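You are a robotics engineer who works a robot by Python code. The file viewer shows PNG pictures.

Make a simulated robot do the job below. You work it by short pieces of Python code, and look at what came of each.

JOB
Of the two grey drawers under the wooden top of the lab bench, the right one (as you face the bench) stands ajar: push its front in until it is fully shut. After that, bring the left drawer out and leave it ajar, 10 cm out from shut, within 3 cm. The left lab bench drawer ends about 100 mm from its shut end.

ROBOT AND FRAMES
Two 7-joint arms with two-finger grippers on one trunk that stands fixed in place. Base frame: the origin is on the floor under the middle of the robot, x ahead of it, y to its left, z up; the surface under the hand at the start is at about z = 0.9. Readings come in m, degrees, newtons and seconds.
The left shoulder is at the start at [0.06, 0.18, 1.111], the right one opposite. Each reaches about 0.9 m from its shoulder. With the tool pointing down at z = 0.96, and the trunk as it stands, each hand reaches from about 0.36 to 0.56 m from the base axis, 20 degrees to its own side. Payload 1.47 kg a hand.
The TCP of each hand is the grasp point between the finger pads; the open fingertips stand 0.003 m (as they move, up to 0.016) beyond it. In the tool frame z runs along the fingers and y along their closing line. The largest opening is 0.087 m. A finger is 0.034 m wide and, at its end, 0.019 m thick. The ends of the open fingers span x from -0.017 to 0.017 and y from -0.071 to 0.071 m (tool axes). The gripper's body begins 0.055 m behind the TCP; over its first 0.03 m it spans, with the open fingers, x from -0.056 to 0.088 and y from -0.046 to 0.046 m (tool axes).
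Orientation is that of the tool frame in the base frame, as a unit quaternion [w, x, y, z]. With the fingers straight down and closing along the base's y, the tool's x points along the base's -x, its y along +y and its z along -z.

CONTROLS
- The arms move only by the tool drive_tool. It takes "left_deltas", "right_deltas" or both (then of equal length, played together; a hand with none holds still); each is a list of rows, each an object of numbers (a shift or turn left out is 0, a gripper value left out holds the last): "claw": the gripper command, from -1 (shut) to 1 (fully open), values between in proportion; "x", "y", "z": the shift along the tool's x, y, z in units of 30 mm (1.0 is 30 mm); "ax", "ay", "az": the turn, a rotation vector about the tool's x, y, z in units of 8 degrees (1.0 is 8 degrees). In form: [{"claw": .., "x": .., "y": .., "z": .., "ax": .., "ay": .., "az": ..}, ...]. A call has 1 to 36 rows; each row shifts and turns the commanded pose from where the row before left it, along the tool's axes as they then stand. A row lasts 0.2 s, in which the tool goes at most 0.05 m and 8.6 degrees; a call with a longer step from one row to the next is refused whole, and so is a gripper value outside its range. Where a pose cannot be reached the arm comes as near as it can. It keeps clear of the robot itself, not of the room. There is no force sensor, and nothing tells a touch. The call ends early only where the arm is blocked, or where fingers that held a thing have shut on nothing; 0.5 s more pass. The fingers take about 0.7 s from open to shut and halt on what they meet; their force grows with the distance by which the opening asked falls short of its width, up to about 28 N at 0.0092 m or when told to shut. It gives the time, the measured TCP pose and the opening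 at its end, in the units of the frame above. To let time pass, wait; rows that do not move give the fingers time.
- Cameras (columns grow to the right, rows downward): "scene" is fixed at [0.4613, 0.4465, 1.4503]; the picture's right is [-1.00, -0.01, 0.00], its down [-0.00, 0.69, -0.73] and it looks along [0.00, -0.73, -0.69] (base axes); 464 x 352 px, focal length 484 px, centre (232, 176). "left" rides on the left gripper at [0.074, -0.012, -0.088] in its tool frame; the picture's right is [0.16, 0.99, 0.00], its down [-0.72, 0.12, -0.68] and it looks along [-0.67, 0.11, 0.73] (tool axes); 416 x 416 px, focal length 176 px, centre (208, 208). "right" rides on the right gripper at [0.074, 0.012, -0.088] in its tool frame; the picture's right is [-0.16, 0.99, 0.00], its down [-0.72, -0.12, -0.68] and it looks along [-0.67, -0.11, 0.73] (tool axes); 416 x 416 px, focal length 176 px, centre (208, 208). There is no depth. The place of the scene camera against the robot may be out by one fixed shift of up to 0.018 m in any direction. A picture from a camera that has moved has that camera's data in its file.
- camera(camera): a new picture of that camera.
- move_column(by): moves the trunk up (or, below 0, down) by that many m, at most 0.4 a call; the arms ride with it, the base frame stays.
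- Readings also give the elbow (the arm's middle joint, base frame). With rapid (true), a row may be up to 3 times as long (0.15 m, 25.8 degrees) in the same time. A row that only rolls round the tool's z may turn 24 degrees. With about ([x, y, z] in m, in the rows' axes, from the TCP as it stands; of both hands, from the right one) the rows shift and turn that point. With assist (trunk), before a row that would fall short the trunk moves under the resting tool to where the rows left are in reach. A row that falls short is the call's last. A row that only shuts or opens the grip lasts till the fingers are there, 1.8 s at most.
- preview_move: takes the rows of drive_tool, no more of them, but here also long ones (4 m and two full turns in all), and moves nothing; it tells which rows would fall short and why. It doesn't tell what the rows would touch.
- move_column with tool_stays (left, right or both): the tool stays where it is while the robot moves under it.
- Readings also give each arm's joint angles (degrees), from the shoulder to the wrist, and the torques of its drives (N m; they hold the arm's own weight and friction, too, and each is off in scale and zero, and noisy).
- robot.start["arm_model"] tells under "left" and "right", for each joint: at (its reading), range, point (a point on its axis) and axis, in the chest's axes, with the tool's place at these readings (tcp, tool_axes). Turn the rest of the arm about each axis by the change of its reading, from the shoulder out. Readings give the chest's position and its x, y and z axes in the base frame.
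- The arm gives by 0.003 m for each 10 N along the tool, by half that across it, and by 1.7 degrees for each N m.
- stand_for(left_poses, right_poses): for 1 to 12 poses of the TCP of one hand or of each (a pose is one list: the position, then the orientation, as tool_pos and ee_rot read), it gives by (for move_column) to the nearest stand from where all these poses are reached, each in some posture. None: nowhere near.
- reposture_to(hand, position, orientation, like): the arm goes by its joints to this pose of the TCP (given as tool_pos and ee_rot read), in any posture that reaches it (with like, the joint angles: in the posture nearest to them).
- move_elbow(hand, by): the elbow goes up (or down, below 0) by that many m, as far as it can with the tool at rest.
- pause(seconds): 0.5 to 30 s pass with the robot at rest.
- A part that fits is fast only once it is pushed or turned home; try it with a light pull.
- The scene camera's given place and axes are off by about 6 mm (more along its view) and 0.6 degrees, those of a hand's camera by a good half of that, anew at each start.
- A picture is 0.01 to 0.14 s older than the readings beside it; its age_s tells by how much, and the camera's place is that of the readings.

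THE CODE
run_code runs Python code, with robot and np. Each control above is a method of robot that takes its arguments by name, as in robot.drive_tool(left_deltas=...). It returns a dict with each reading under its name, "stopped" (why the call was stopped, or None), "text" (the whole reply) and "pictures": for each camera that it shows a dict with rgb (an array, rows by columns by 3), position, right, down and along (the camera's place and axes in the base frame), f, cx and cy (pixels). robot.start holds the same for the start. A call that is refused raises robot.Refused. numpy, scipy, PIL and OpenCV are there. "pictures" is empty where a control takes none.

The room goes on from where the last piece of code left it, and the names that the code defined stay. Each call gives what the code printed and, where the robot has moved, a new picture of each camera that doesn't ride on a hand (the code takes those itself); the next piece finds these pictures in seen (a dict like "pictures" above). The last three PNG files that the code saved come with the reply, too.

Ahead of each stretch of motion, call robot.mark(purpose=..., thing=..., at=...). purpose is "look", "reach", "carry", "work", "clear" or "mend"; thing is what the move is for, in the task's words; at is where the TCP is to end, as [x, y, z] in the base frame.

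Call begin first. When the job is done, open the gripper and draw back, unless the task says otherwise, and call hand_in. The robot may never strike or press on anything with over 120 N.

Request:
begin()

```text
The code runs in /workdir/runs/start0.
time: 0.0
left_tool_pos: [0.5805, -0.1127, 0.9849]
left_ee_rot: [0.001, -0.001, 1.0, 0.0]
left_finger_gap: 0.0867
left_joint angles: [-32.6, 57.9, -5.1, 75.1, -15.5, 58.1, 39.1]
left_joint torques: [-6.2, -19.65, 1.59, -6.43, 0.13, -0.07, -0.05]
left_elbow: [0.3369, 0.0736, 1.3225]
right_tool_pos: [0.1865, -0.5621, 1.033]
right_ee_rot: [0.0, -0.001, 1.0, 0.0]
right_finger_gap: 0.0868
right_joint angles: [62.7, -1.2, -5.6, 119.5, -10.8, 43.4, -61.6]
right_joint torques: [-1.1, -11.73, -0.47, -5.3, -0.06, 0.04, 0.08]
right_elbow: [0.0698, -0.3332, 1.4423]
trunk travel left (down, up): [-0.111, 0.119]
chest position: [0.0308, -0.0004, 1.1112]
chest axes: [[1.0, 0.0004, 0.0], [-0.0004, 1.0, 0.0], [0.0, 0.0, 1.0]]
at 0 s; pictures: scene
```

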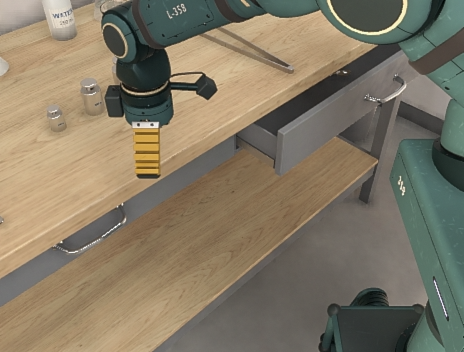

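```python
from PIL import Image
import cv2, json
print(robot.start.keys())
print(robot.start['text'])
print(robot.start['arm_model'])
P={}
for c in ['scene','left','right']:
    r=robot.camera(camera=c)
    p=r['pictures'][c]; P[c]=p
    print(c,{k:v for k,v in p.items() if k!='rgb'})
    Image.fromarray(p['rgb']).resize((p['rgb'].shape[1]*3,p['rgb'].shape[0]*3),Image.LANCZOS).save(f'{c}0.png')
```

```text
dict_keys(['stopped', 'text', 'time', 'left_tool_pos', 'left_ee_rot', 'left_finger_gap', 'left_joint angles', 'left_joint torques', 'left_elbow', 'right_tool_pos', 'right_ee_rot', 'right_finger_gap', 'right_joint angles', 'right_joint torques', 'right_elbow', 'trunk travel left (down, up)', 'chest position', 'chest axes', 'pictures', 'arm_model'])
time: 0.0
left_tool_pos: [0.5805, -0.1127, 0.9849]
left_ee_rot: [0.001, -0.001, 1.0, 0.0]
left_finger_gap: 0.0867
left_joint angles: [-32.6, 57.9, -5.1, 75.1, -15.5, 58.1, 39.1]
left_joint torques: [-6.2, -19.65, 1.59, -6.43, 0.13, -0.07, -0.05]
left_elbow: [0.3369, 0.0736, 1.3225]
right_tool_pos: [0.1865, -0.5621, 1.033]
right_ee_rot: [0.0, -0.001, 1.0, 0.0]
right_finger_gap: 0.0868
right_joint angles: [62.7, -1.2, -5.6, 119.5, -10.8, 43.4, -61.6]
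right_joint torques: [-1.1, -11.73, -0.47, -5.3, -0.06, 0.04, 0.08]
right_elbow: [0.0698, -0.3332, 1.4423]
trunk travel left (down, up): [-0.111, 0.119]
chest position: [0.0308, -0.0004, 1.1112]
chest axes: [[1.0, 0.0004, 0.0], [-0.0004, 1.0, 0.0], [0.0, 0.0, 1.0]]
{'left': {'at': [-32.64, 57.87, -5.06, 75.11, -15.45, 58.12, 39.06], 'range': [[-129.0, 129.0], [-84.0, 118.0], [-147.0, 147.0], [2.0, 147.0], [-164.0, 164.0], [-115.0, 115.0], [-172.0, 172.0]], 'point': [[0.03, 0.1229, -0.1556], [0.03, 0.1797, 0.0], [0.1079, 0.1528, 0.0717], [0.3081, 0.0716, 0.2119], [0.4002, 0.0099, 0.1859], [0.5511, -0.1124, 0.0655], [0.5512, -0.1124, -0.0045]], 'axis': [[0.0, 0.3429, 0.9394], [0.5393, 0.7911, -0.2888], [-0.7131, 0.2466, -0.6562], [0.4977, 0.8373, -0.2262], [-0.6603, 0.5349, 0.5271], [0.6296, 0.7769, 0.0003], [-0.0011, 0.0005, 1.0]], 'slides': [False, False, False, False, False, False, False], 'tcp': [0.5513, -0.1125, -0.1269], 'tool_axes': [[-1.0, -0.0007, -0.0011], [-0.0007, 1.0, -0.0005], [0.0011, -0.0005, -1.0]]}, 'right': {'at': [62.7, -1.17, -5.57, 119.49, -10.8, 43.45, -61.63], 'range': [[-129.0, 129.0], [-84.0, 118.0], [-147.0, 147.0], [2.0, 147.0], [-164.0, 164.0], [-115.0, 115.0], [-172.0, 172.0]], 'point': [[0.03, -0.1229, -0.1556], [0.03, -0.1797, 0.0], [0.029, -0.2153, 0.1032], [0.0405, -0.3313, 0.3329], [0.0822, -0.4232, 0.2802], [0.1569, -0.5615, 0.1143], [0.1569, -0.5615, 0.0443]], 'axis': [[0.0, 0.3429, -0.9394], [0.8886, 0.4309, 0.1573], [-0.0093, -0.3259, 0.9454], [0.9289, 0.3472, 0.1288], [0.3269, -0.605, -0.726], [0.8798, 0.4753, 0.0], [0.0, 0.0, -1.0]], 'slides': [False, False, False, False, False, False, False], 'tcp': [0.1569, -0.5615, -0.0781], 'tool_axes': [[-1.0, -0.0001, 0.0], [-0.0001, 1.0, 0.0], [0.0, 0.0, -1.0]]}}
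scene {'position': array([0.4613, 0.4465, 1.4503]), 'right': array([-1.    , -0.0065,  0.    ]), 'down': array([-0.0044,  0.6876, -0.7261]), 'along': array([ 0.0047, -0.7261, -0.6876]), 'f': 483.6, 'cx': 232.0, 'cy': 176.0, 'age_s': 0.036}
left {'position': array([ 0.5094, -0.1235,  1.0717]), 'right': array([-0.1601,  0.9871, -0.0012]), 'down': array([0.7211, 0.1178, 0.6826]), 'along': array([ 0.6741,  0.1084, -0.7307]), 'f': 175.5, 'cx': 208.0, 'cy': 208.0, 'age_s': 0.044}
right {'position': array([ 0.1123, -0.5497,  1.1219]), 'right': array([0.1562, 0.9877, 0.    ]), 'down': array([ 0.724 , -0.1145,  0.6802]), 'along': array([ 0.6719, -0.1062, -0.733 ]), 'f': 175.5, 'cx': 208.0, 'cy': 208.0, 'age_s': 0.038}
at 0 s; pictures: scene0.png, left0.png, right0.png
```

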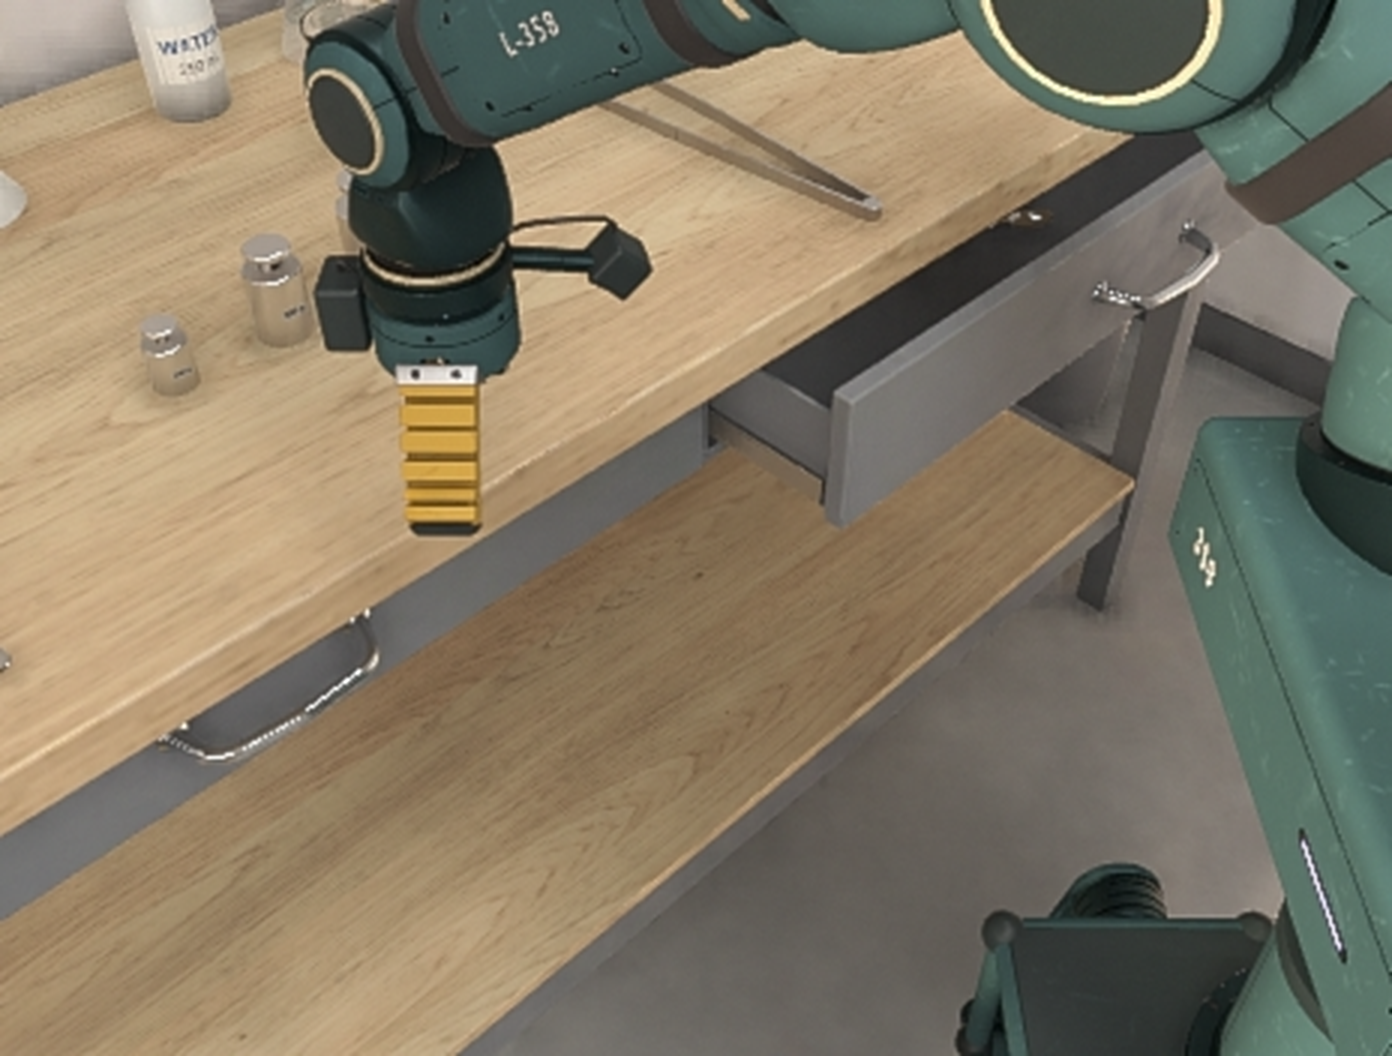

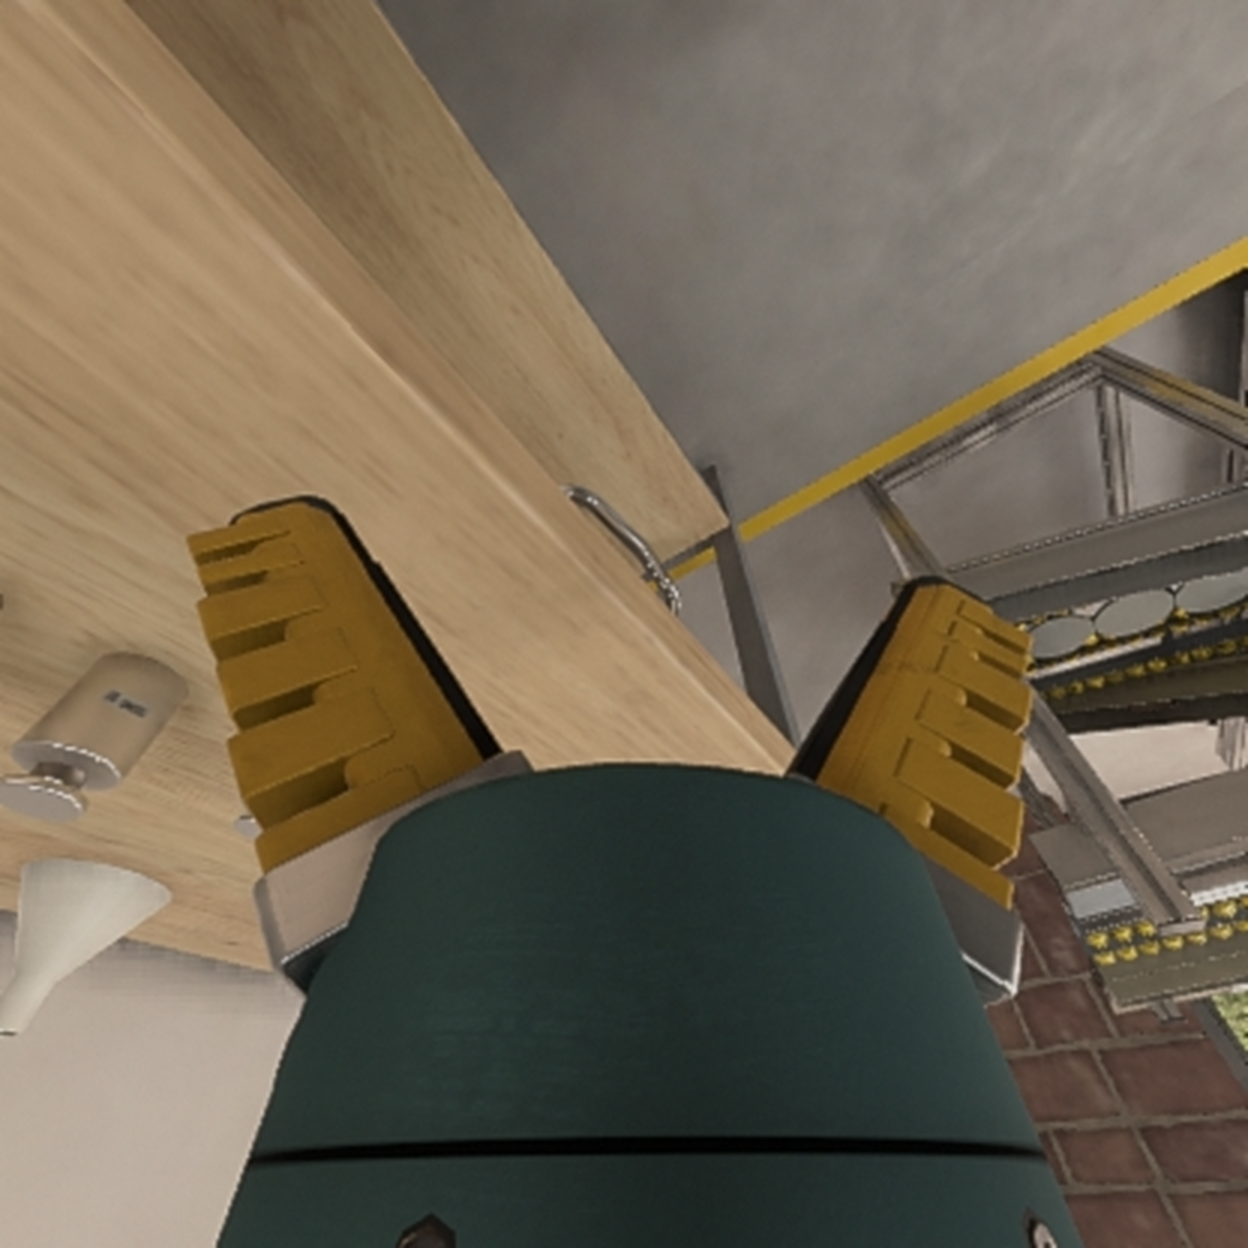

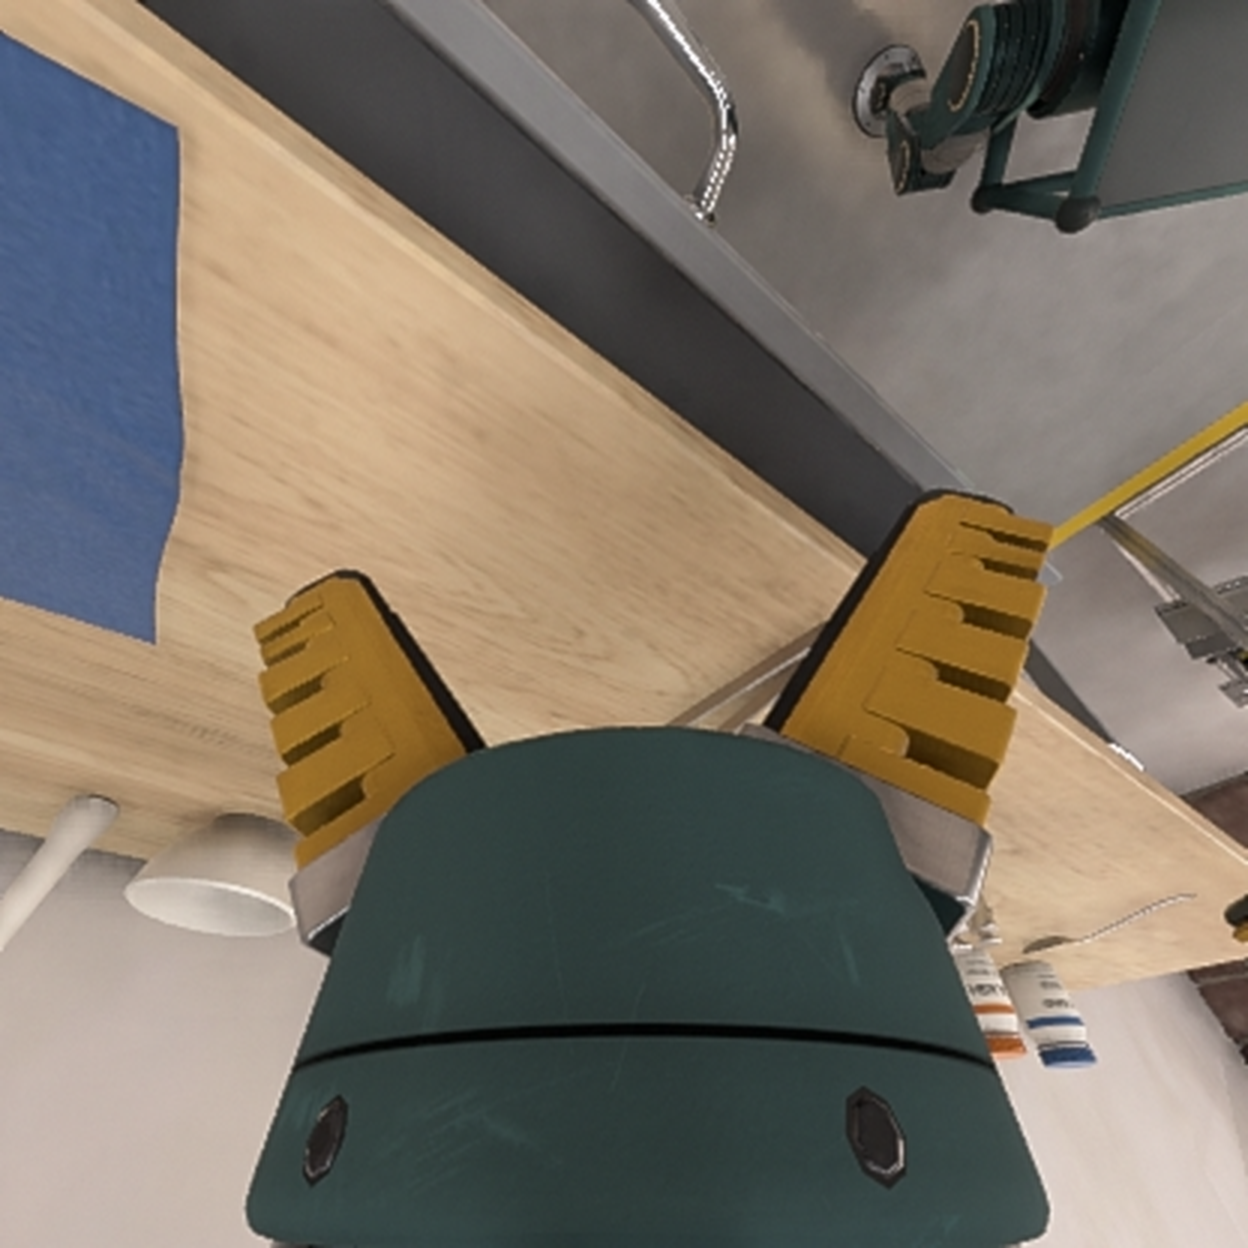

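```python
def ray(p,u,v):
    d=p['along']+p['right']*(u-p['cx'])/p['f']+p['down']*(v-p['cy'])/p['f']
    return np.array(p['position']),d/np.linalg.norm(d)
def onz(p,u,v,z):
    o,d=ray(p,u,v); return o+d*(z-o[2])/d[2]
def proj(p,X):
    d=np.array(X)-p['position']; z=d@p['along']
    return np.array([p['cx']+p['f']*(d@p['right'])/z,p['cy']+p['f']*(d@p['down'])/z])
def tri(*obs):
    A=np.zeros((3,3));b=np.zeros(3);L=[]
    for p,u,v in obs:
        o,d=ray(p,u,v);M=np.eye(3)-np.outer(d,d);A+=M;b+=M@o;L.append((M,o))
    X=np.linalg.solve(A,b)
    return X,[round(float(np.linalg.norm(M@(X-o))),4) for M,o in L]
def crop(p,box,s,name,pts=[]):
    im=Image.fromarray(p['rgb']).crop(box)
    a=np.array(im.resize((im.width*s,im.height*s),Image.BICUBIC))
    for x in range((box[0]//10+1)*10,box[2],10):
        cv2.line(a,((x-box[0])*s,0),((x-box[0])*s,8),(255,0,0),1); cv2.putText(a,str(x),((x-box[0])*s-12,22),0,0.4,(255,0,0),1)
    for y in range((box[1]//10+1)*10,box[3],10):
        cv2.line(a,(0,(y-box[1])*s),(8,(y-box[1])*s),(255,0,0),1); cv2.putText(a,str(y),(10,(y-box[1])*s+4),0,0.4,(255,0,0),1)
    for X in pts:
        u,v=proj(p,X); cv2.circle(a,(int(round((u-box[0])*s)),int(round((v-box[1])*s))),3,(0,255,0),-1)
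    Image.fromarray(a).save(name)
np.set_printoptions(precision=4,suppress=True)
S,Lc,Rc=P['scene'],P['left'],P['right']
print('bench top edge')
for u,v in [(0,775),(500,480),(1090,135)]: print(onz(S,u/3,v/3,0.9))
for u,v in [(130,100),(350,330),(560,535),(760,740)]: print('L',onz(Lc,u/3,v/3,0.9))
for u,v in [(170,40),(510,305),(840,570),(1248,885)]: print('R',onz(Rc,u/3,v/3,0.9))
crop(S,(30,170,160,280),9,'a.png')
crop(S,(220,40,430,190),6,'b.png')
crop(Lc,(160,130,260,230),10,'c.png')
```

```text
bench top edge
[0.7894 0.0355 0.9   ]
[ 0.5774 -0.1738  0.9   ]
[ 0.1635 -0.5782  0.9   ]
L [ 0.5224 -0.2374  0.9   ]
L [ 0.5642 -0.1963  0.9   ]
L [ 0.6254 -0.1299  0.9   ]
L [ 0.7435 -0.0084  0.9   ]
R [ 0.0726 -0.6736  0.9   ]
R [ 0.1509 -0.5983  0.9   ]
R [ 0.2952 -0.4638  0.9   ]
R [0.794  0.0152 0.9   ]
at 0 s; pictures: a.png, b.png, c.png
```

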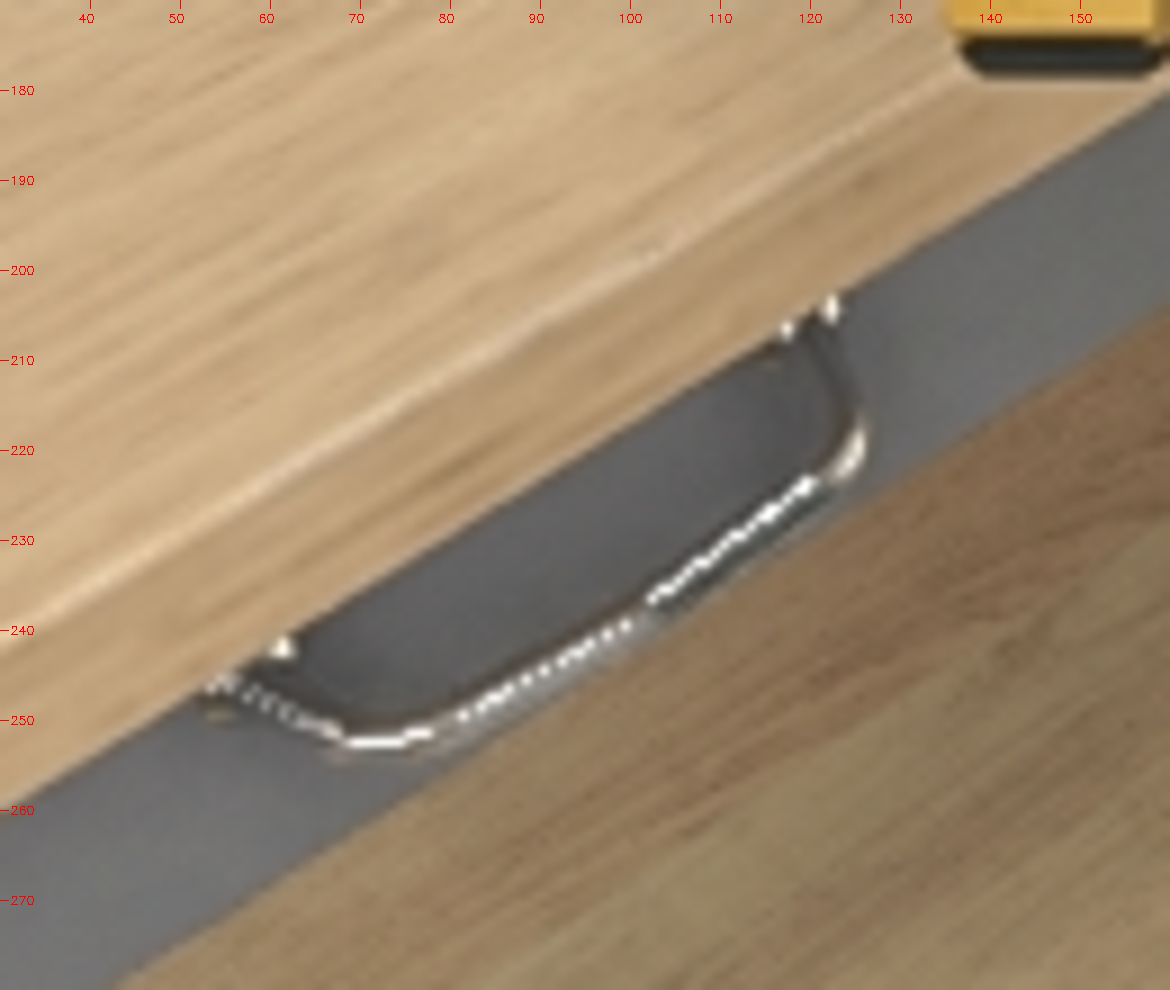

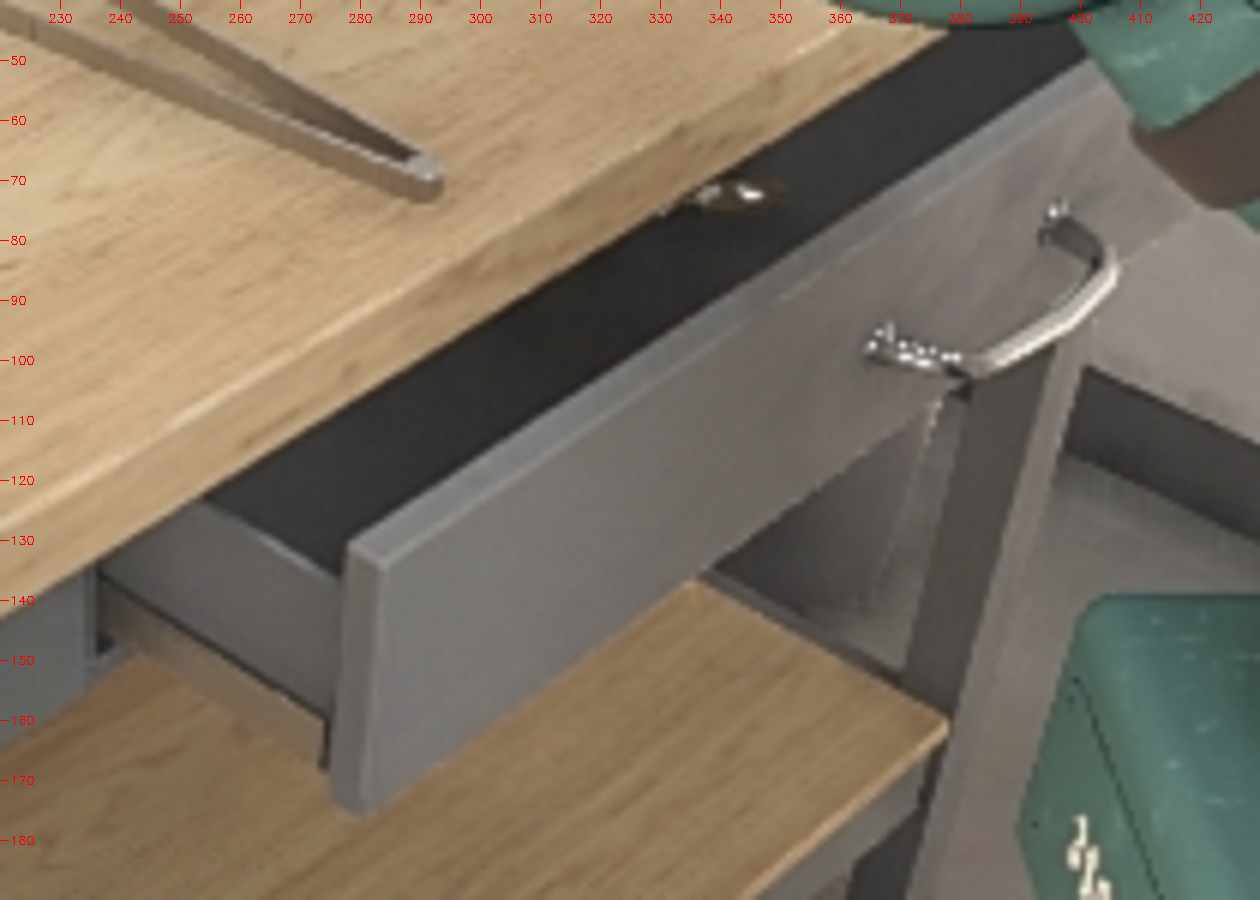

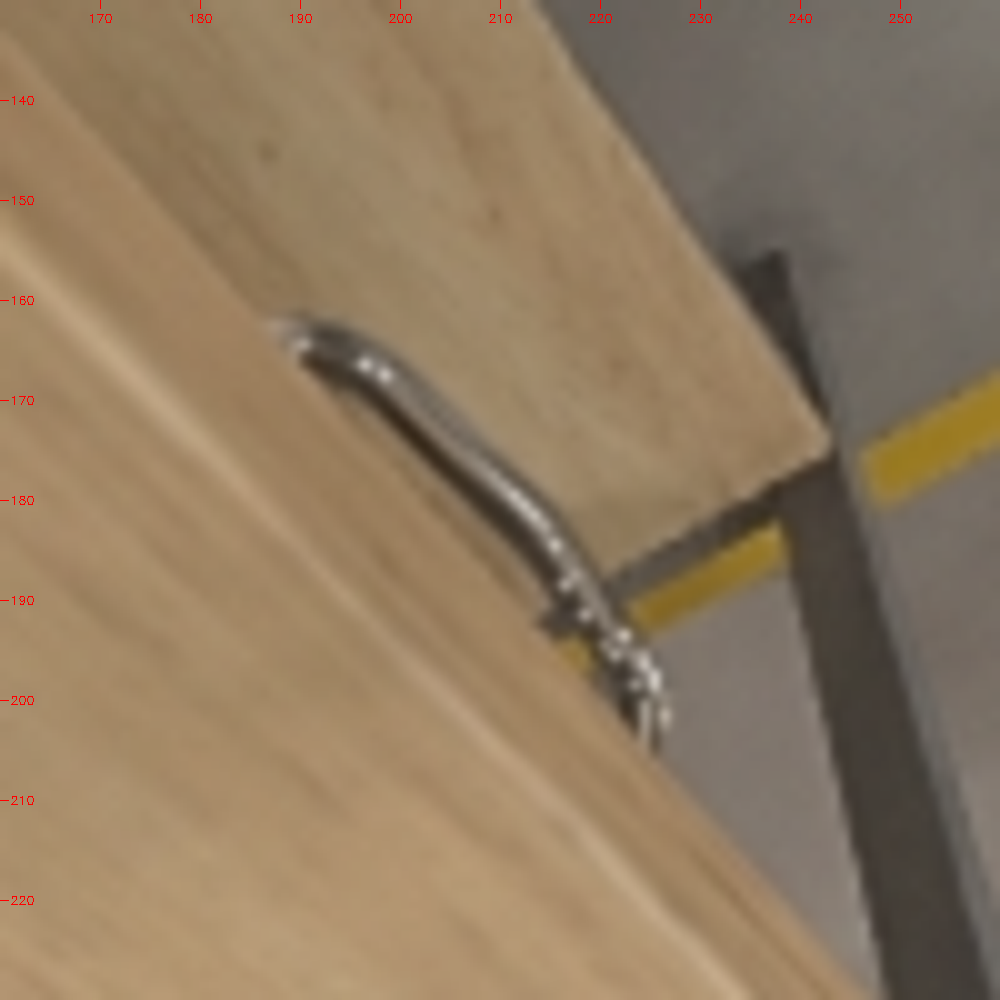

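```python
th=np.radians(44.4); T=np.array([np.cos(th),np.sin(th),0]); N=np.array([-np.sin(th),np.cos(th),0]); Z=np.array([0,0,1.])
def B(X): return np.array([X@T,X@N,X[2]])
def W(t,n,z): return t*T+n*N+z*Z
def show(name,*obs):
    X,e=tri(*obs); print(name,X,'bench',B(X),e); return X
show('Lh right corner',(S,124,221),(Lc,195,165.5))
show('Lh mid',(S,100.5,239.5),(Lc,212,181))
show('Lh left corner',(S,73,253),(Lc,224.5,200))
show('Rh left foot',(S,367,97),(Rc,703/3,210/3))
show('Rh left corner',(S,382,101),(Rc,728/3,120/3))
show('front top-left corner',(S,283.5,133),(Rc,1061/3,578/3))
crop(Rc,(110,0,290,130),7,'a.png')
crop(Rc,(290,140,416,300),7,'b.png')
for z in [0.78,0.79,0.8,0.81,0.82]:
    print(z,[B(onz(S,u,v,z)) for u,v in [(57,245),(73,253),(100.5,239.5),(124,221),(119.5,205)]])
    print('   R',[B(onz(S,u,v,z)) for u,v in [(367,97),(382,101),(396,94),(405,85),(396,77)]])
```

```text
Lh right corner [ 0.6589 -0.1208  0.8041] bench [ 0.3863 -0.5473  0.8041] [0.0029, 0.0029]
Lh mid [ 0.6939 -0.0858  0.794 ] bench [ 0.4357 -0.5468  0.794 ] [0.0012, 0.0012]
Lh left corner [ 0.7326 -0.0531  0.7984] bench [ 0.4863 -0.5505  0.7984] [0.0012, 0.0012]
Rh left foot [ 0.146  -0.5165  0.7978] bench [-0.2571 -0.4711  0.7978] [0.0015, 0.0015]
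Rh left corner [ 0.1146 -0.503   0.7963] bench [-0.2701 -0.4396  0.7963] [0.0, 0.0]
front top-left corner [ 0.3632 -0.3056  0.8545] bench [ 0.0457 -0.4725  0.8545] [0.0015, 0.0015]
0.78 [array([ 0.4926, -0.5994,  0.78  ]), array([ 0.4816, -0.5644,  0.78  ]), array([ 0.431 , -0.5569,  0.78  ]), array([ 0.376 , -0.5641,  0.78  ]), array([ 0.3589, -0.6034,  0.78  ])]
   R [array([-0.281 , -0.4853,  0.78  ]), array([-0.2927, -0.4504,  0.78  ]), array([-0.3431, -0.4433,  0.78  ]), array([-0.3943, -0.4496,  0.78  ]), array([-0.4106, -0.4858,  0.78  ])]
0.79 [array([ 0.4949, -0.5905,  0.79  ]), array([ 0.484 , -0.5561,  0.79  ]), array([ 0.4342, -0.5487,  0.79  ]), array([ 0.38  , -0.5557,  0.79  ]), array([ 0.3632, -0.5945,  0.79  ])]
   R [array([-0.2672, -0.4782,  0.79  ]), array([-0.2788, -0.4437,  0.79  ]), array([-0.3284, -0.4368,  0.79  ]), array([-0.3789, -0.4429,  0.79  ]), array([-0.3949, -0.4786,  0.79  ])]
0.8 [array([ 0.4971, -0.5816,  0.8   ]), array([ 0.4864, -0.5477,  0.8   ]), array([ 0.4373, -0.5404,  0.8   ]), array([ 0.384 , -0.5474,  0.8   ]), array([ 0.3674, -0.5855,  0.8   ])]
   R [array([-0.2534, -0.471 ,  0.8   ]), array([-0.2648, -0.4371,  0.8   ]), array([-0.3137, -0.4302,  0.8   ]), array([-0.3634, -0.4363,  0.8   ]), array([-0.3792, -0.4714,  0.8   ])]
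0.81 [array([ 0.4993, -0.5727,  0.81  ]), array([ 0.4888, -0.5393,  0.81  ]), array([ 0.4405, -0.5322,  0.81  ]), array([ 0.3879, -0.539 ,  0.81  ]), array([ 0.3716, -0.5766,  0.81  ])]
   R [array([-0.2397, -0.4638,  0.81  ]), array([-0.2509, -0.4304,  0.81  ]), array([-0.299 , -0.4237,  0.81  ]), array([-0.3479, -0.4296,  0.81  ]), array([-0.3635, -0.4642,  0.81  ])]
0.82 [array([ 0.5016, -0.5638,  0.82  ]), array([ 0.4912, -0.531 ,  0.82  ]), array([ 0.4436, -0.5239,  0.82  ]), array([ 0.3919, -0.5306,  0.82  ]), array([ 0.3758, -0.5676,  0.82  ])]
   R [array([-0.2259, -0.4566,  0.82  ]), array([-0.237 , -0.4238,  0.82  ]), array([-0.2843, -0.4171,  0.82  ]), array([-0.3325, -0.423 ,  0.82  ]), array([-0.3478, -0.457 ,  0.82  ])]
at 0 s; pictures: a.png, b.png
```

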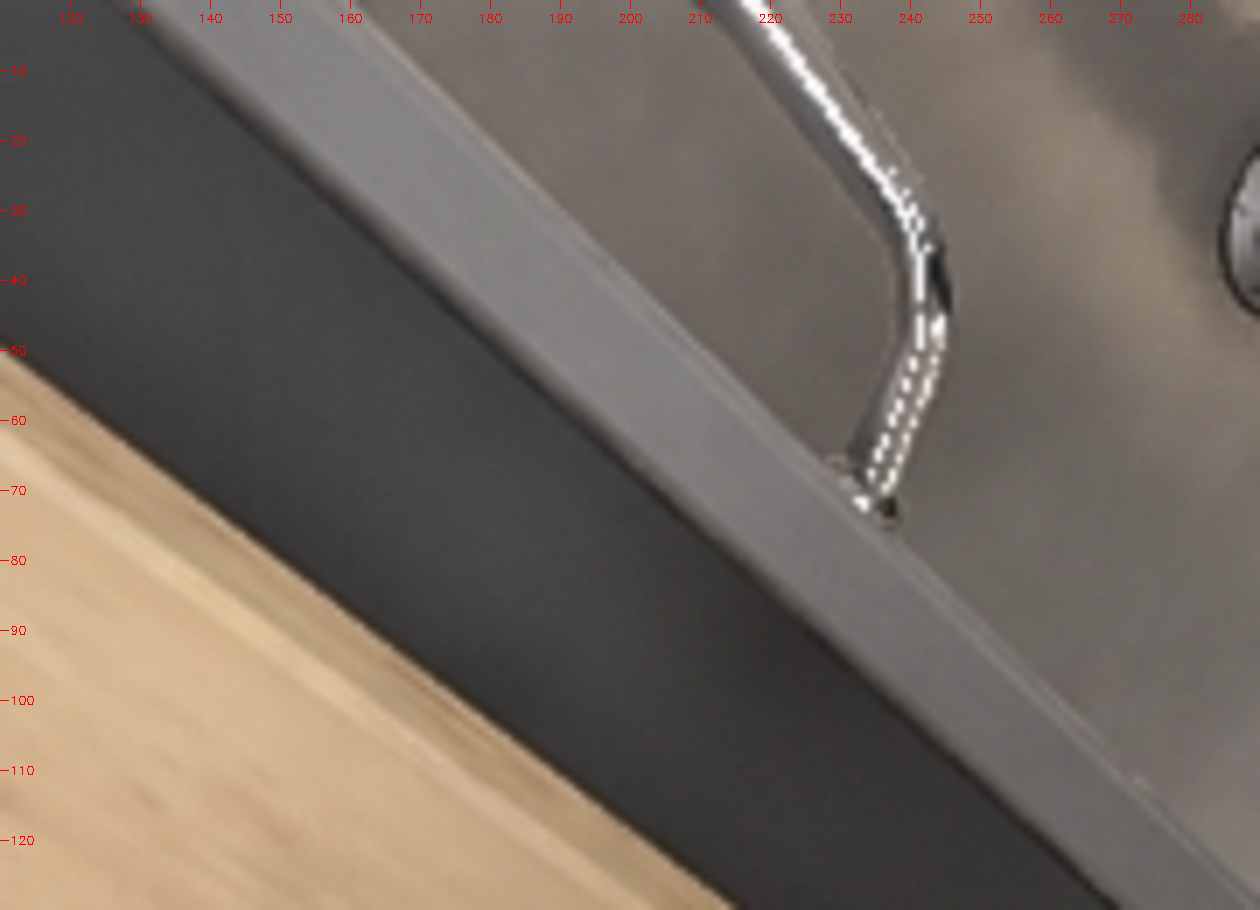

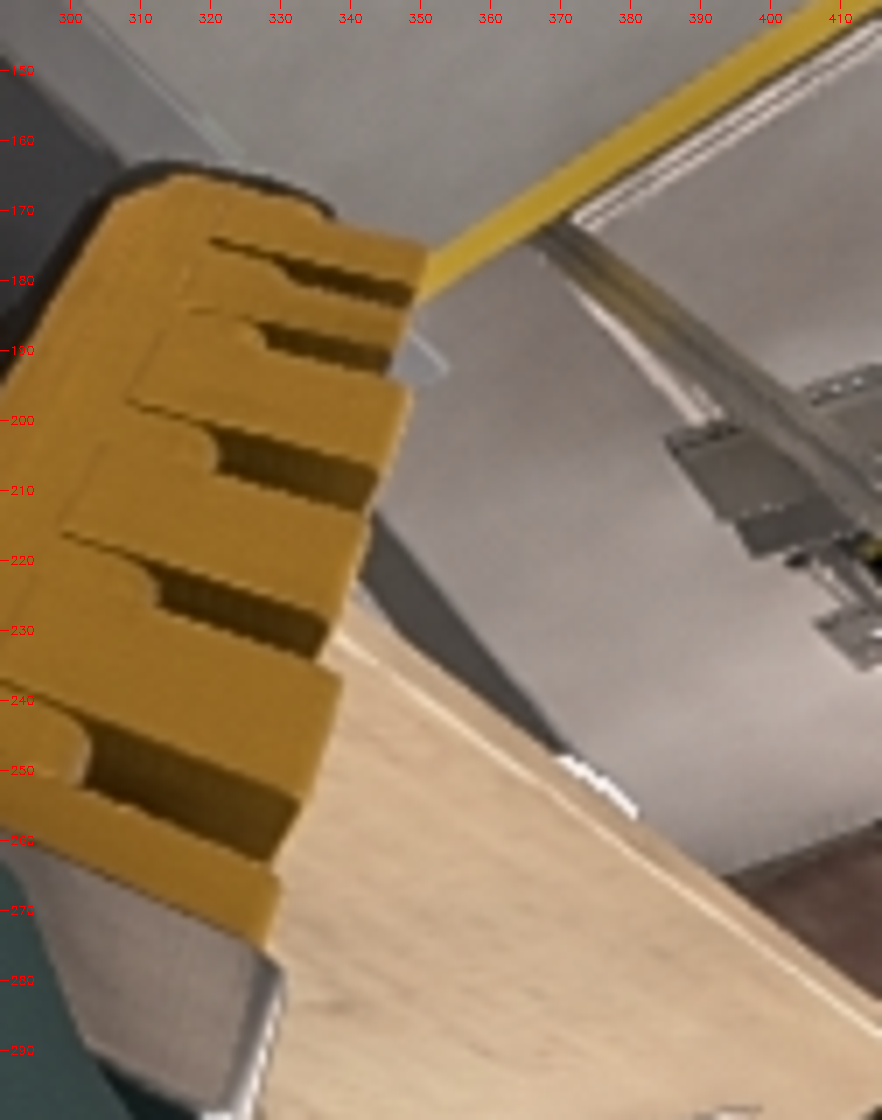

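```python
from scipy.spatial.transform import Rotation as Ro, Slerp
def q2R(q): return Ro.from_quat([q[1],q[2],q[3],q[0]]).as_matrix()
def R2q(R):
    q=Ro.from_matrix(R).as_quat(); return [float(q[3]),float(q[0]),float(q[1]),float(q[2])]
def ori(tilt,roll=0,yaw=0):
    # tool z into the bench, tilted down; roll 0: tool x (camera) below
    a=np.radians(tilt); z=-N*np.cos(a)-Z*np.sin(a); x=-Z*np.cos(a)+N*np.sin(a); y=np.cross(z,x)
    return Ro.from_euler('z',yaw,degrees=True).as_matrix()@np.c_[x,y,z]@Ro.from_euler('z',roll,degrees=True).as_matrix()
AM=robot.start['arm_model']; chest=np.array(robot.start['chest position'])
def fk(h,q,ch=None):
    m=AM[h]; R=np.eye(3); p=np.zeros(3); pts=[]
    ch=chest if ch is None else ch
    for i in range(7):
        a=np.array(m['axis'][i]); a/=np.linalg.norm(a); c=np.array(m['point'][i])
        pts.append(R@c+p+ch)
        Ri=Ro.from_rotvec(a*np.radians(q[i]-m['at'][i])).as_matrix()
        p=R@(c-Ri@c)+p; R=R@Ri
    return R@np.array(m['tcp'])+p+ch, R@np.array(m['tool_axes']).T, pts
def torows(p0,R0,poses,claws=None):
    rows=[];p,R=np.array(p0),R0
    for i,(p1,R1) in enumerate(poses):
        d=R.T@(p1-p)/0.03; w=np.degrees(Ro.from_matrix(R.T@R1).as_rotvec())/8
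        r=dict(zip(['x','y','z','ax','ay','az'],[round(float(v),5) for v in np.r_[d,w]]))
        if claws is not None and claws[i] is not None: r['claw']=float(claws[i])
        rows.append(r);p,R=p1,R1
    return rows
st=robot.start
def pose(st,h): return np.array(st[h+'_tool_pos']),q2R(st[h+'_ee_rot'])
for h in ['left','right']: print(h,B(pose(st,h)[0]))
pr,Rr=pose(st,'right')
for t,tilt,roll,yaw in [(-0.18,20,0,0),(-0.18,25,90,0),(-0.18,25,-90,0),(-0.45,20,0,0),(-0.45,20,0,-20),(-0.45,25,90,0),(-0.45,25,-90,0)]:
    R=ori(tilt,roll,yaw)
    ps=[(W(t,-0.42,0.9),ori(45,roll*0.7,yaw)),(W(t,-0.43,0.785),R),(W(t,-0.57,0.785),R)]
    print(t,tilt,roll,yaw,robot.preview_move(right_deltas=torows(pr,Rr,ps))['text'])
    print('  stand',robot.stand_for(right_poses=[list(map(float,p))+R2q(R) for p,R in ps[1:]])['text'])
pl,Rl=pose(st,'left')
for tilt,roll in [(15,90),(15,-90),(0,90),(0,-90)]:
    R=ori(tilt,roll)
    ps=[(W(0.42,-0.44,0.9),ori(45,roll*0.7)),(W(0.435,-0.47,0.80),R),(W(0.435,-0.55,0.797),R),(W(0.435,-0.38,0.797),R)]
    print('L',tilt,roll,robot.preview_move(left_deltas=torows(pl,Rl,ps))['text'],np.degrees(Ro.from_matrix(Rl.T@R).magnitude()))
```

```text
left [ 0.3359 -0.4867  0.9849]
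right [-0.26   -0.5321  1.033 ]
-0.18 20 0 0 right hand would fall short: row 1, 2, 3 (row 1: joint 4 at its end (1 is at the shoulder); short by 0.093 m and 31.0 degrees; another posture of the arm reaches the last pose; with assist the robot looks for a place from which the rows are in reach)
  stand by: 0.0
-0.18 25 90 0 right hand would fall short: row 1, 2, 3 (row 1: joint 4 at its end (1 is at the shoulder); short by 0.082 m and 49.0 degrees; another posture of the arm reaches the last pose; with assist the robot looks for a place from which the rows are in reach)
  stand by: 0.0
-0.18 25 -90 0 right hand would fall short: row 1, 2, 3 (row 1: joint 4 at its end (1 is at the shoulder); short by 0.099 m and 25.0 degrees; another posture of the arm reaches the last pose; with assist the robot looks for a place from which the rows are in reach)
  stand by: 0.0
-0.45 20 0 0 every row is in reach
  stand by: 0.0
-0.45 20 0 -20 every row is in reach
  stand by: 0.0
-0.45 25 90 0 every row is in reach
  stand by: 0.0
-0.45 25 -90 0 every row is in reach
  stand by: 0.0
L 15 90 every row is in reach 145.13403640364737
L 15 -90 every row is in reach 85.37347327208963
L 0 90 every row is in reach 149.007712933364
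L 0 -90 every row is in reach 98.12686837514583
at 0 s; pictures: scene
```

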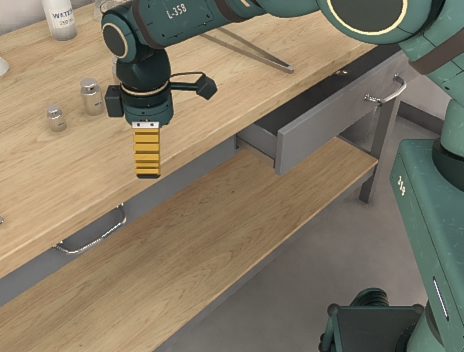

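```python
def onn(p,u,v,n):
    o,d=ray(p,u,v); return o+d*(n-o@N)/(d@N)
print('front bottom corner',B(onn(S,281,176,-0.473)),'top',B(onn(S,283.5,133,-0.473)))
print('left front bottom right corner',B(onz(S,234,155.5,B(onn(S,281,176,-0.473))[2])))
print('underside',B(onn(S,30,259.3,-0.528)),B(onn(S,160,180,-0.528)),B(onn(S,254,122.5,-0.528)))
print('R front top edge',[B(onz(Rc,u,v,0.855)) for u,v in [(160,5),(206,50),(280,121),(320,159)]])
def bez(Ps,s):
    Ps=[np.array(p,float) for p in Ps]
    while len(Ps)>1: Ps=[a*(1-s)+b*s for a,b in zip(Ps,Ps[1:])]
    return Ps[0]
def ease(s,a=0.25):
    v=1/(1-a)
    return v*s*s/(2*a) if s<a else (1-v*(1-s)**2/(2*a) if s>1-a else v*(s-a/2))
def path(Ps,R0,R1,n,r0=0,r1=1):
    ss=np.linspace(0,1,400); pts=np.array([bez(Ps,s) for s in ss]); L=np.r_[0,np.cumsum(np.linalg.norm(np.diff(pts,axis=0),axis=1))]
    sl=Slerp([0,1],Ro.from_matrix([R0,R1])); out=[]
    for i in range(1,n+1):
        e=min(1,ease(i/n)); s=np.interp(e*L[-1],L,ss)
        out.append((bez(Ps,s),sl(np.clip((e-r0)/(r1-r0),0,1)).as_matrix()))
    return out
def grid(x,y,z,k=5): return np.array([[a,b,c] for a in np.linspace(*x,k) for b in np.linspace(*y,k) for c in np.linspace(*z,k)])
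def hand(gap=0.087):
    w=gap/2+0.028
    return np.r_[grid((-.017,.017),(-w,w),(-.055,.016)),grid((-.056,.088),(-.046,.046),(-.085,-.055)),grid((-.06,.1),(-.046,.046),(-.13,-.085)),grid((-.05,.05),(-.05,.05),(-.24,-.13))]
def boxes(dr,dl): return {'top':((-.8,.9),(-1.2,-.53),(.862,.9)),'rd':((-.69,.05),(-1,-.585+dr),(.735,.856)),'ld':((.06,.81),(-1,-.585+dl),(.735,.856)),'rh':((-.39,-.25),(-.585+dr,-.538+dr),(.79,.803))}
def clear(poses,bx,gap=0.087):
    H=hand(gap); res={k:9 for k in bx}
    for p,R in poses:
        X=(H@R.T+p)@np.c_[T,N,Z]
        for k,b in bx.items():
            b=np.array(b); d=np.linalg.norm(np.maximum(0,np.maximum(b[:,0]-X,X-b[:,1])),axis=1).min(); res[k]=round(min(res[k],float(d)),3)
    return res
Rp=ori(15,-90)
ps=path([pr,W(-0.42,-0.47,1.0),W(-0.46,-0.37,0.83),W(-0.46,-0.425,0.787)],Rr,Rp,16)
rows=torows(pr,Rr,ps,[max(-1,1-0.25*(i+1)) for i in range(16)])
print(robot.preview_move(right_deltas=rows)['text'])
print(max(np.linalg.norm([r['ax'],r['ay'],r['az']])*8 for r in rows),max(np.linalg.norm([r['x'],r['y'],r['z']])*.03 for r in rows))
print(clear(ps,boxes(.112,0),0.03),clear([(W(-.46,-.57,.787),Rp)],boxes(0,0),0))
```

```text
front bottom corner [ 0.0419 -0.473   0.7359] top [ 0.0471 -0.473   0.8561]
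left front bottom right corner [ 0.0678 -0.5913  0.7359]
underside [ 0.554  -0.528   0.8644] [ 0.3099 -0.528   0.8652] [ 0.0743 -0.528   0.8663]
R front top edge [array([-0.3605, -0.4763,  0.855 ]), array([-0.3038, -0.4759,  0.855 ]), array([-0.1751, -0.4737,  0.855 ]), array([-0.0742, -0.4716,  0.855 ])]
every row is in reach
7.117704754090324 0.030875366813367576
{'top': 0.063, 'rd': 0.021, 'ld': 0.332, 'rh': 0.041} {'top': 0.016, 'rd': 0.0, 'ld': 0.467, 'rh': 0.025}
at 0 s; pictures: scene
```

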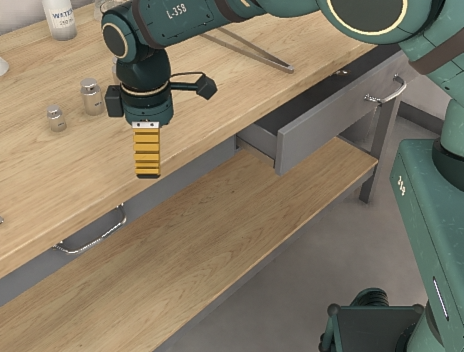

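```python
pre=W(-0.46,-0.425,0.782)
ps=path([pr,W(-0.42,-0.46,1.0),W(-0.46,-0.365,0.83),pre],Rr,Rp,16)
rows=torows(pr,Rr,ps,[max(-1,1-0.25*(i+1)) for i in range(16)])
full=torows(pr,Rr,ps+path([pre,W(-0.46,-0.58,0.782)],Rp,Rp,8))
pv=robot.preview_move(right_deltas=full)['text']; print(pv)
def snap(c,name,s=3):
    p=robot.camera(camera=c)['pictures'][c]
    Image.fromarray(p['rgb']).resize((p['rgb'].shape[1]*s,p['rgb'].shape[0]*s),Image.LANCZOS).save(name); return p
def rep(st,h,goal=None):
    p,R=pose(st,h); print('t',st['time'],'stopped',st['stopped'],'bench',B(p),'gap',st[h+'_finger_gap'],'q',st[h+'_joint angles'],'tau',st[h+'_joint torques'],'elbow',B(np.array(st[h+'_elbow'])),'chest',st['chest position'])
    if goal is not None: print('  err',B(p-goal[0]),np.degrees(Ro.from_matrix(goal[1].T@R).as_rotvec()))
if pv.startswith('every'):
    robot.mark(purpose='reach',thing='right drawer front',at=[float(v) for v in pre])
    st=robot.drive_tool(right_deltas=rows); rep(st,'right',ps[-1])
    R1=snap('right','a.png')
```

```text
every row is in reach
t 6.8 stopped None bench [-0.4587 -0.4241  0.7819] gap 0.0 q [-19.5, -77.7, -127.4, 107.8, -104.2, -39.9, -91.8] tau [5.07, 14.01, 3.42, 0.01, -0.06, -1.21, 0.02] elbow [-0.4293 -0.0525  1.1105] chest [0.031, -0.0004, 1.111]
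  err [ 0.0013  0.0009 -0.0001] [ 0.0934 -0.1001  0.0153]
at 7 s; pictures: scene, a.png
```

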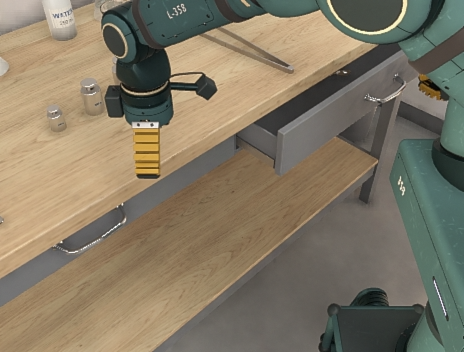

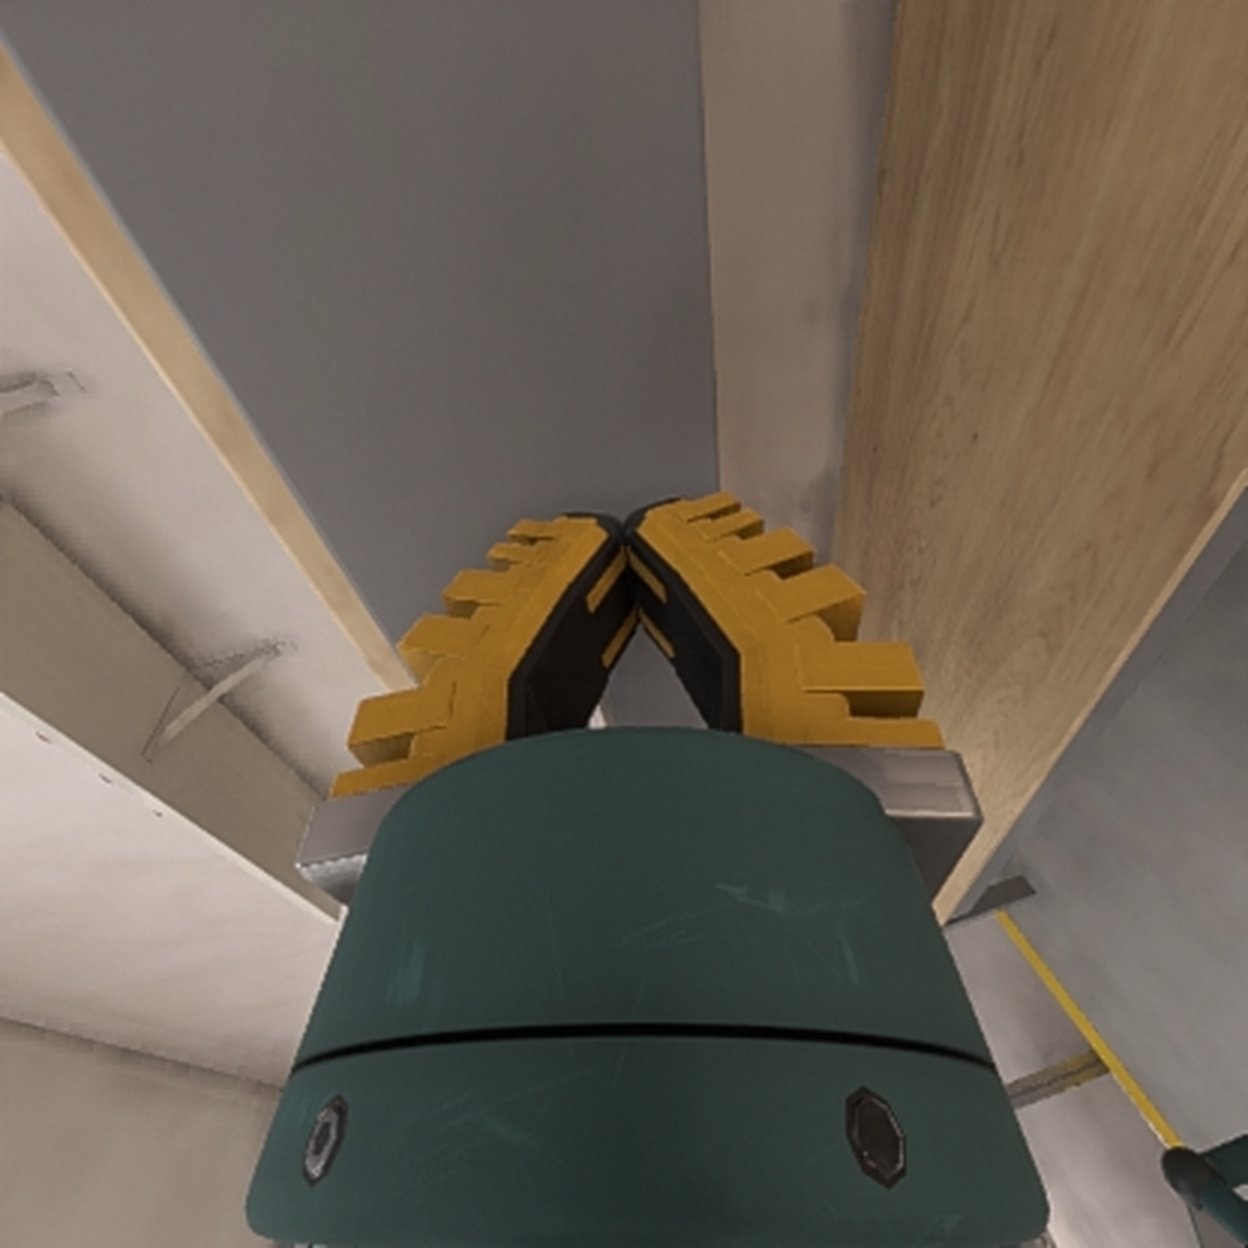

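```python
for n in [-0.47,-0.475,-0.48]:
    print(n,'top',[B(onn(R1,u/3,v/3,n)) for u,v in [(0,30),(200,345),(395,650)]],'bot',[B(onn(R1,u/3,v/3,n)) for u,v in [(698,0),(720,480)]])
print('bench top edge',[B(onn(R1,u/3,v/3,-0.531)) for u,v in [(0,152),(372,675)]])
S1=seen['scene']
crop(S1,(360,40,464,130),10,'a.png',[pose(st,'right')[0]])
crop(S1,(215,110,305,190),12,'b.png')
```

```text
-0.47 top [array([-0.5586, -0.47  ,  0.847 ]), array([-0.5162, -0.47  ,  0.8474]), array([-0.4284, -0.47  ,  0.8479])] bot [array([-0.5484, -0.47  ,  0.7398]), array([-0.4552, -0.47  ,  0.7392])]
-0.475 top [array([-0.5595, -0.475 ,  0.849 ]), array([-0.5156, -0.475 ,  0.8495]), array([-0.4245, -0.475 ,  0.85  ])] bot [array([-0.549 , -0.475 ,  0.7379]), array([-0.4523, -0.475 ,  0.7372])]
-0.48 top [array([-0.5605, -0.48  ,  0.8511]), array([-0.515 , -0.48  ,  0.8516]), array([-0.4206, -0.48  ,  0.8521])] bot [array([-0.5495, -0.48  ,  0.736 ]), array([-0.4494, -0.48  ,  0.7352])]
bench top edge [array([-0.5531, -0.531 ,  0.8876]), array([-0.3704, -0.531 ,  0.8891])]
at 7 s; pictures: a.png, b.png
```

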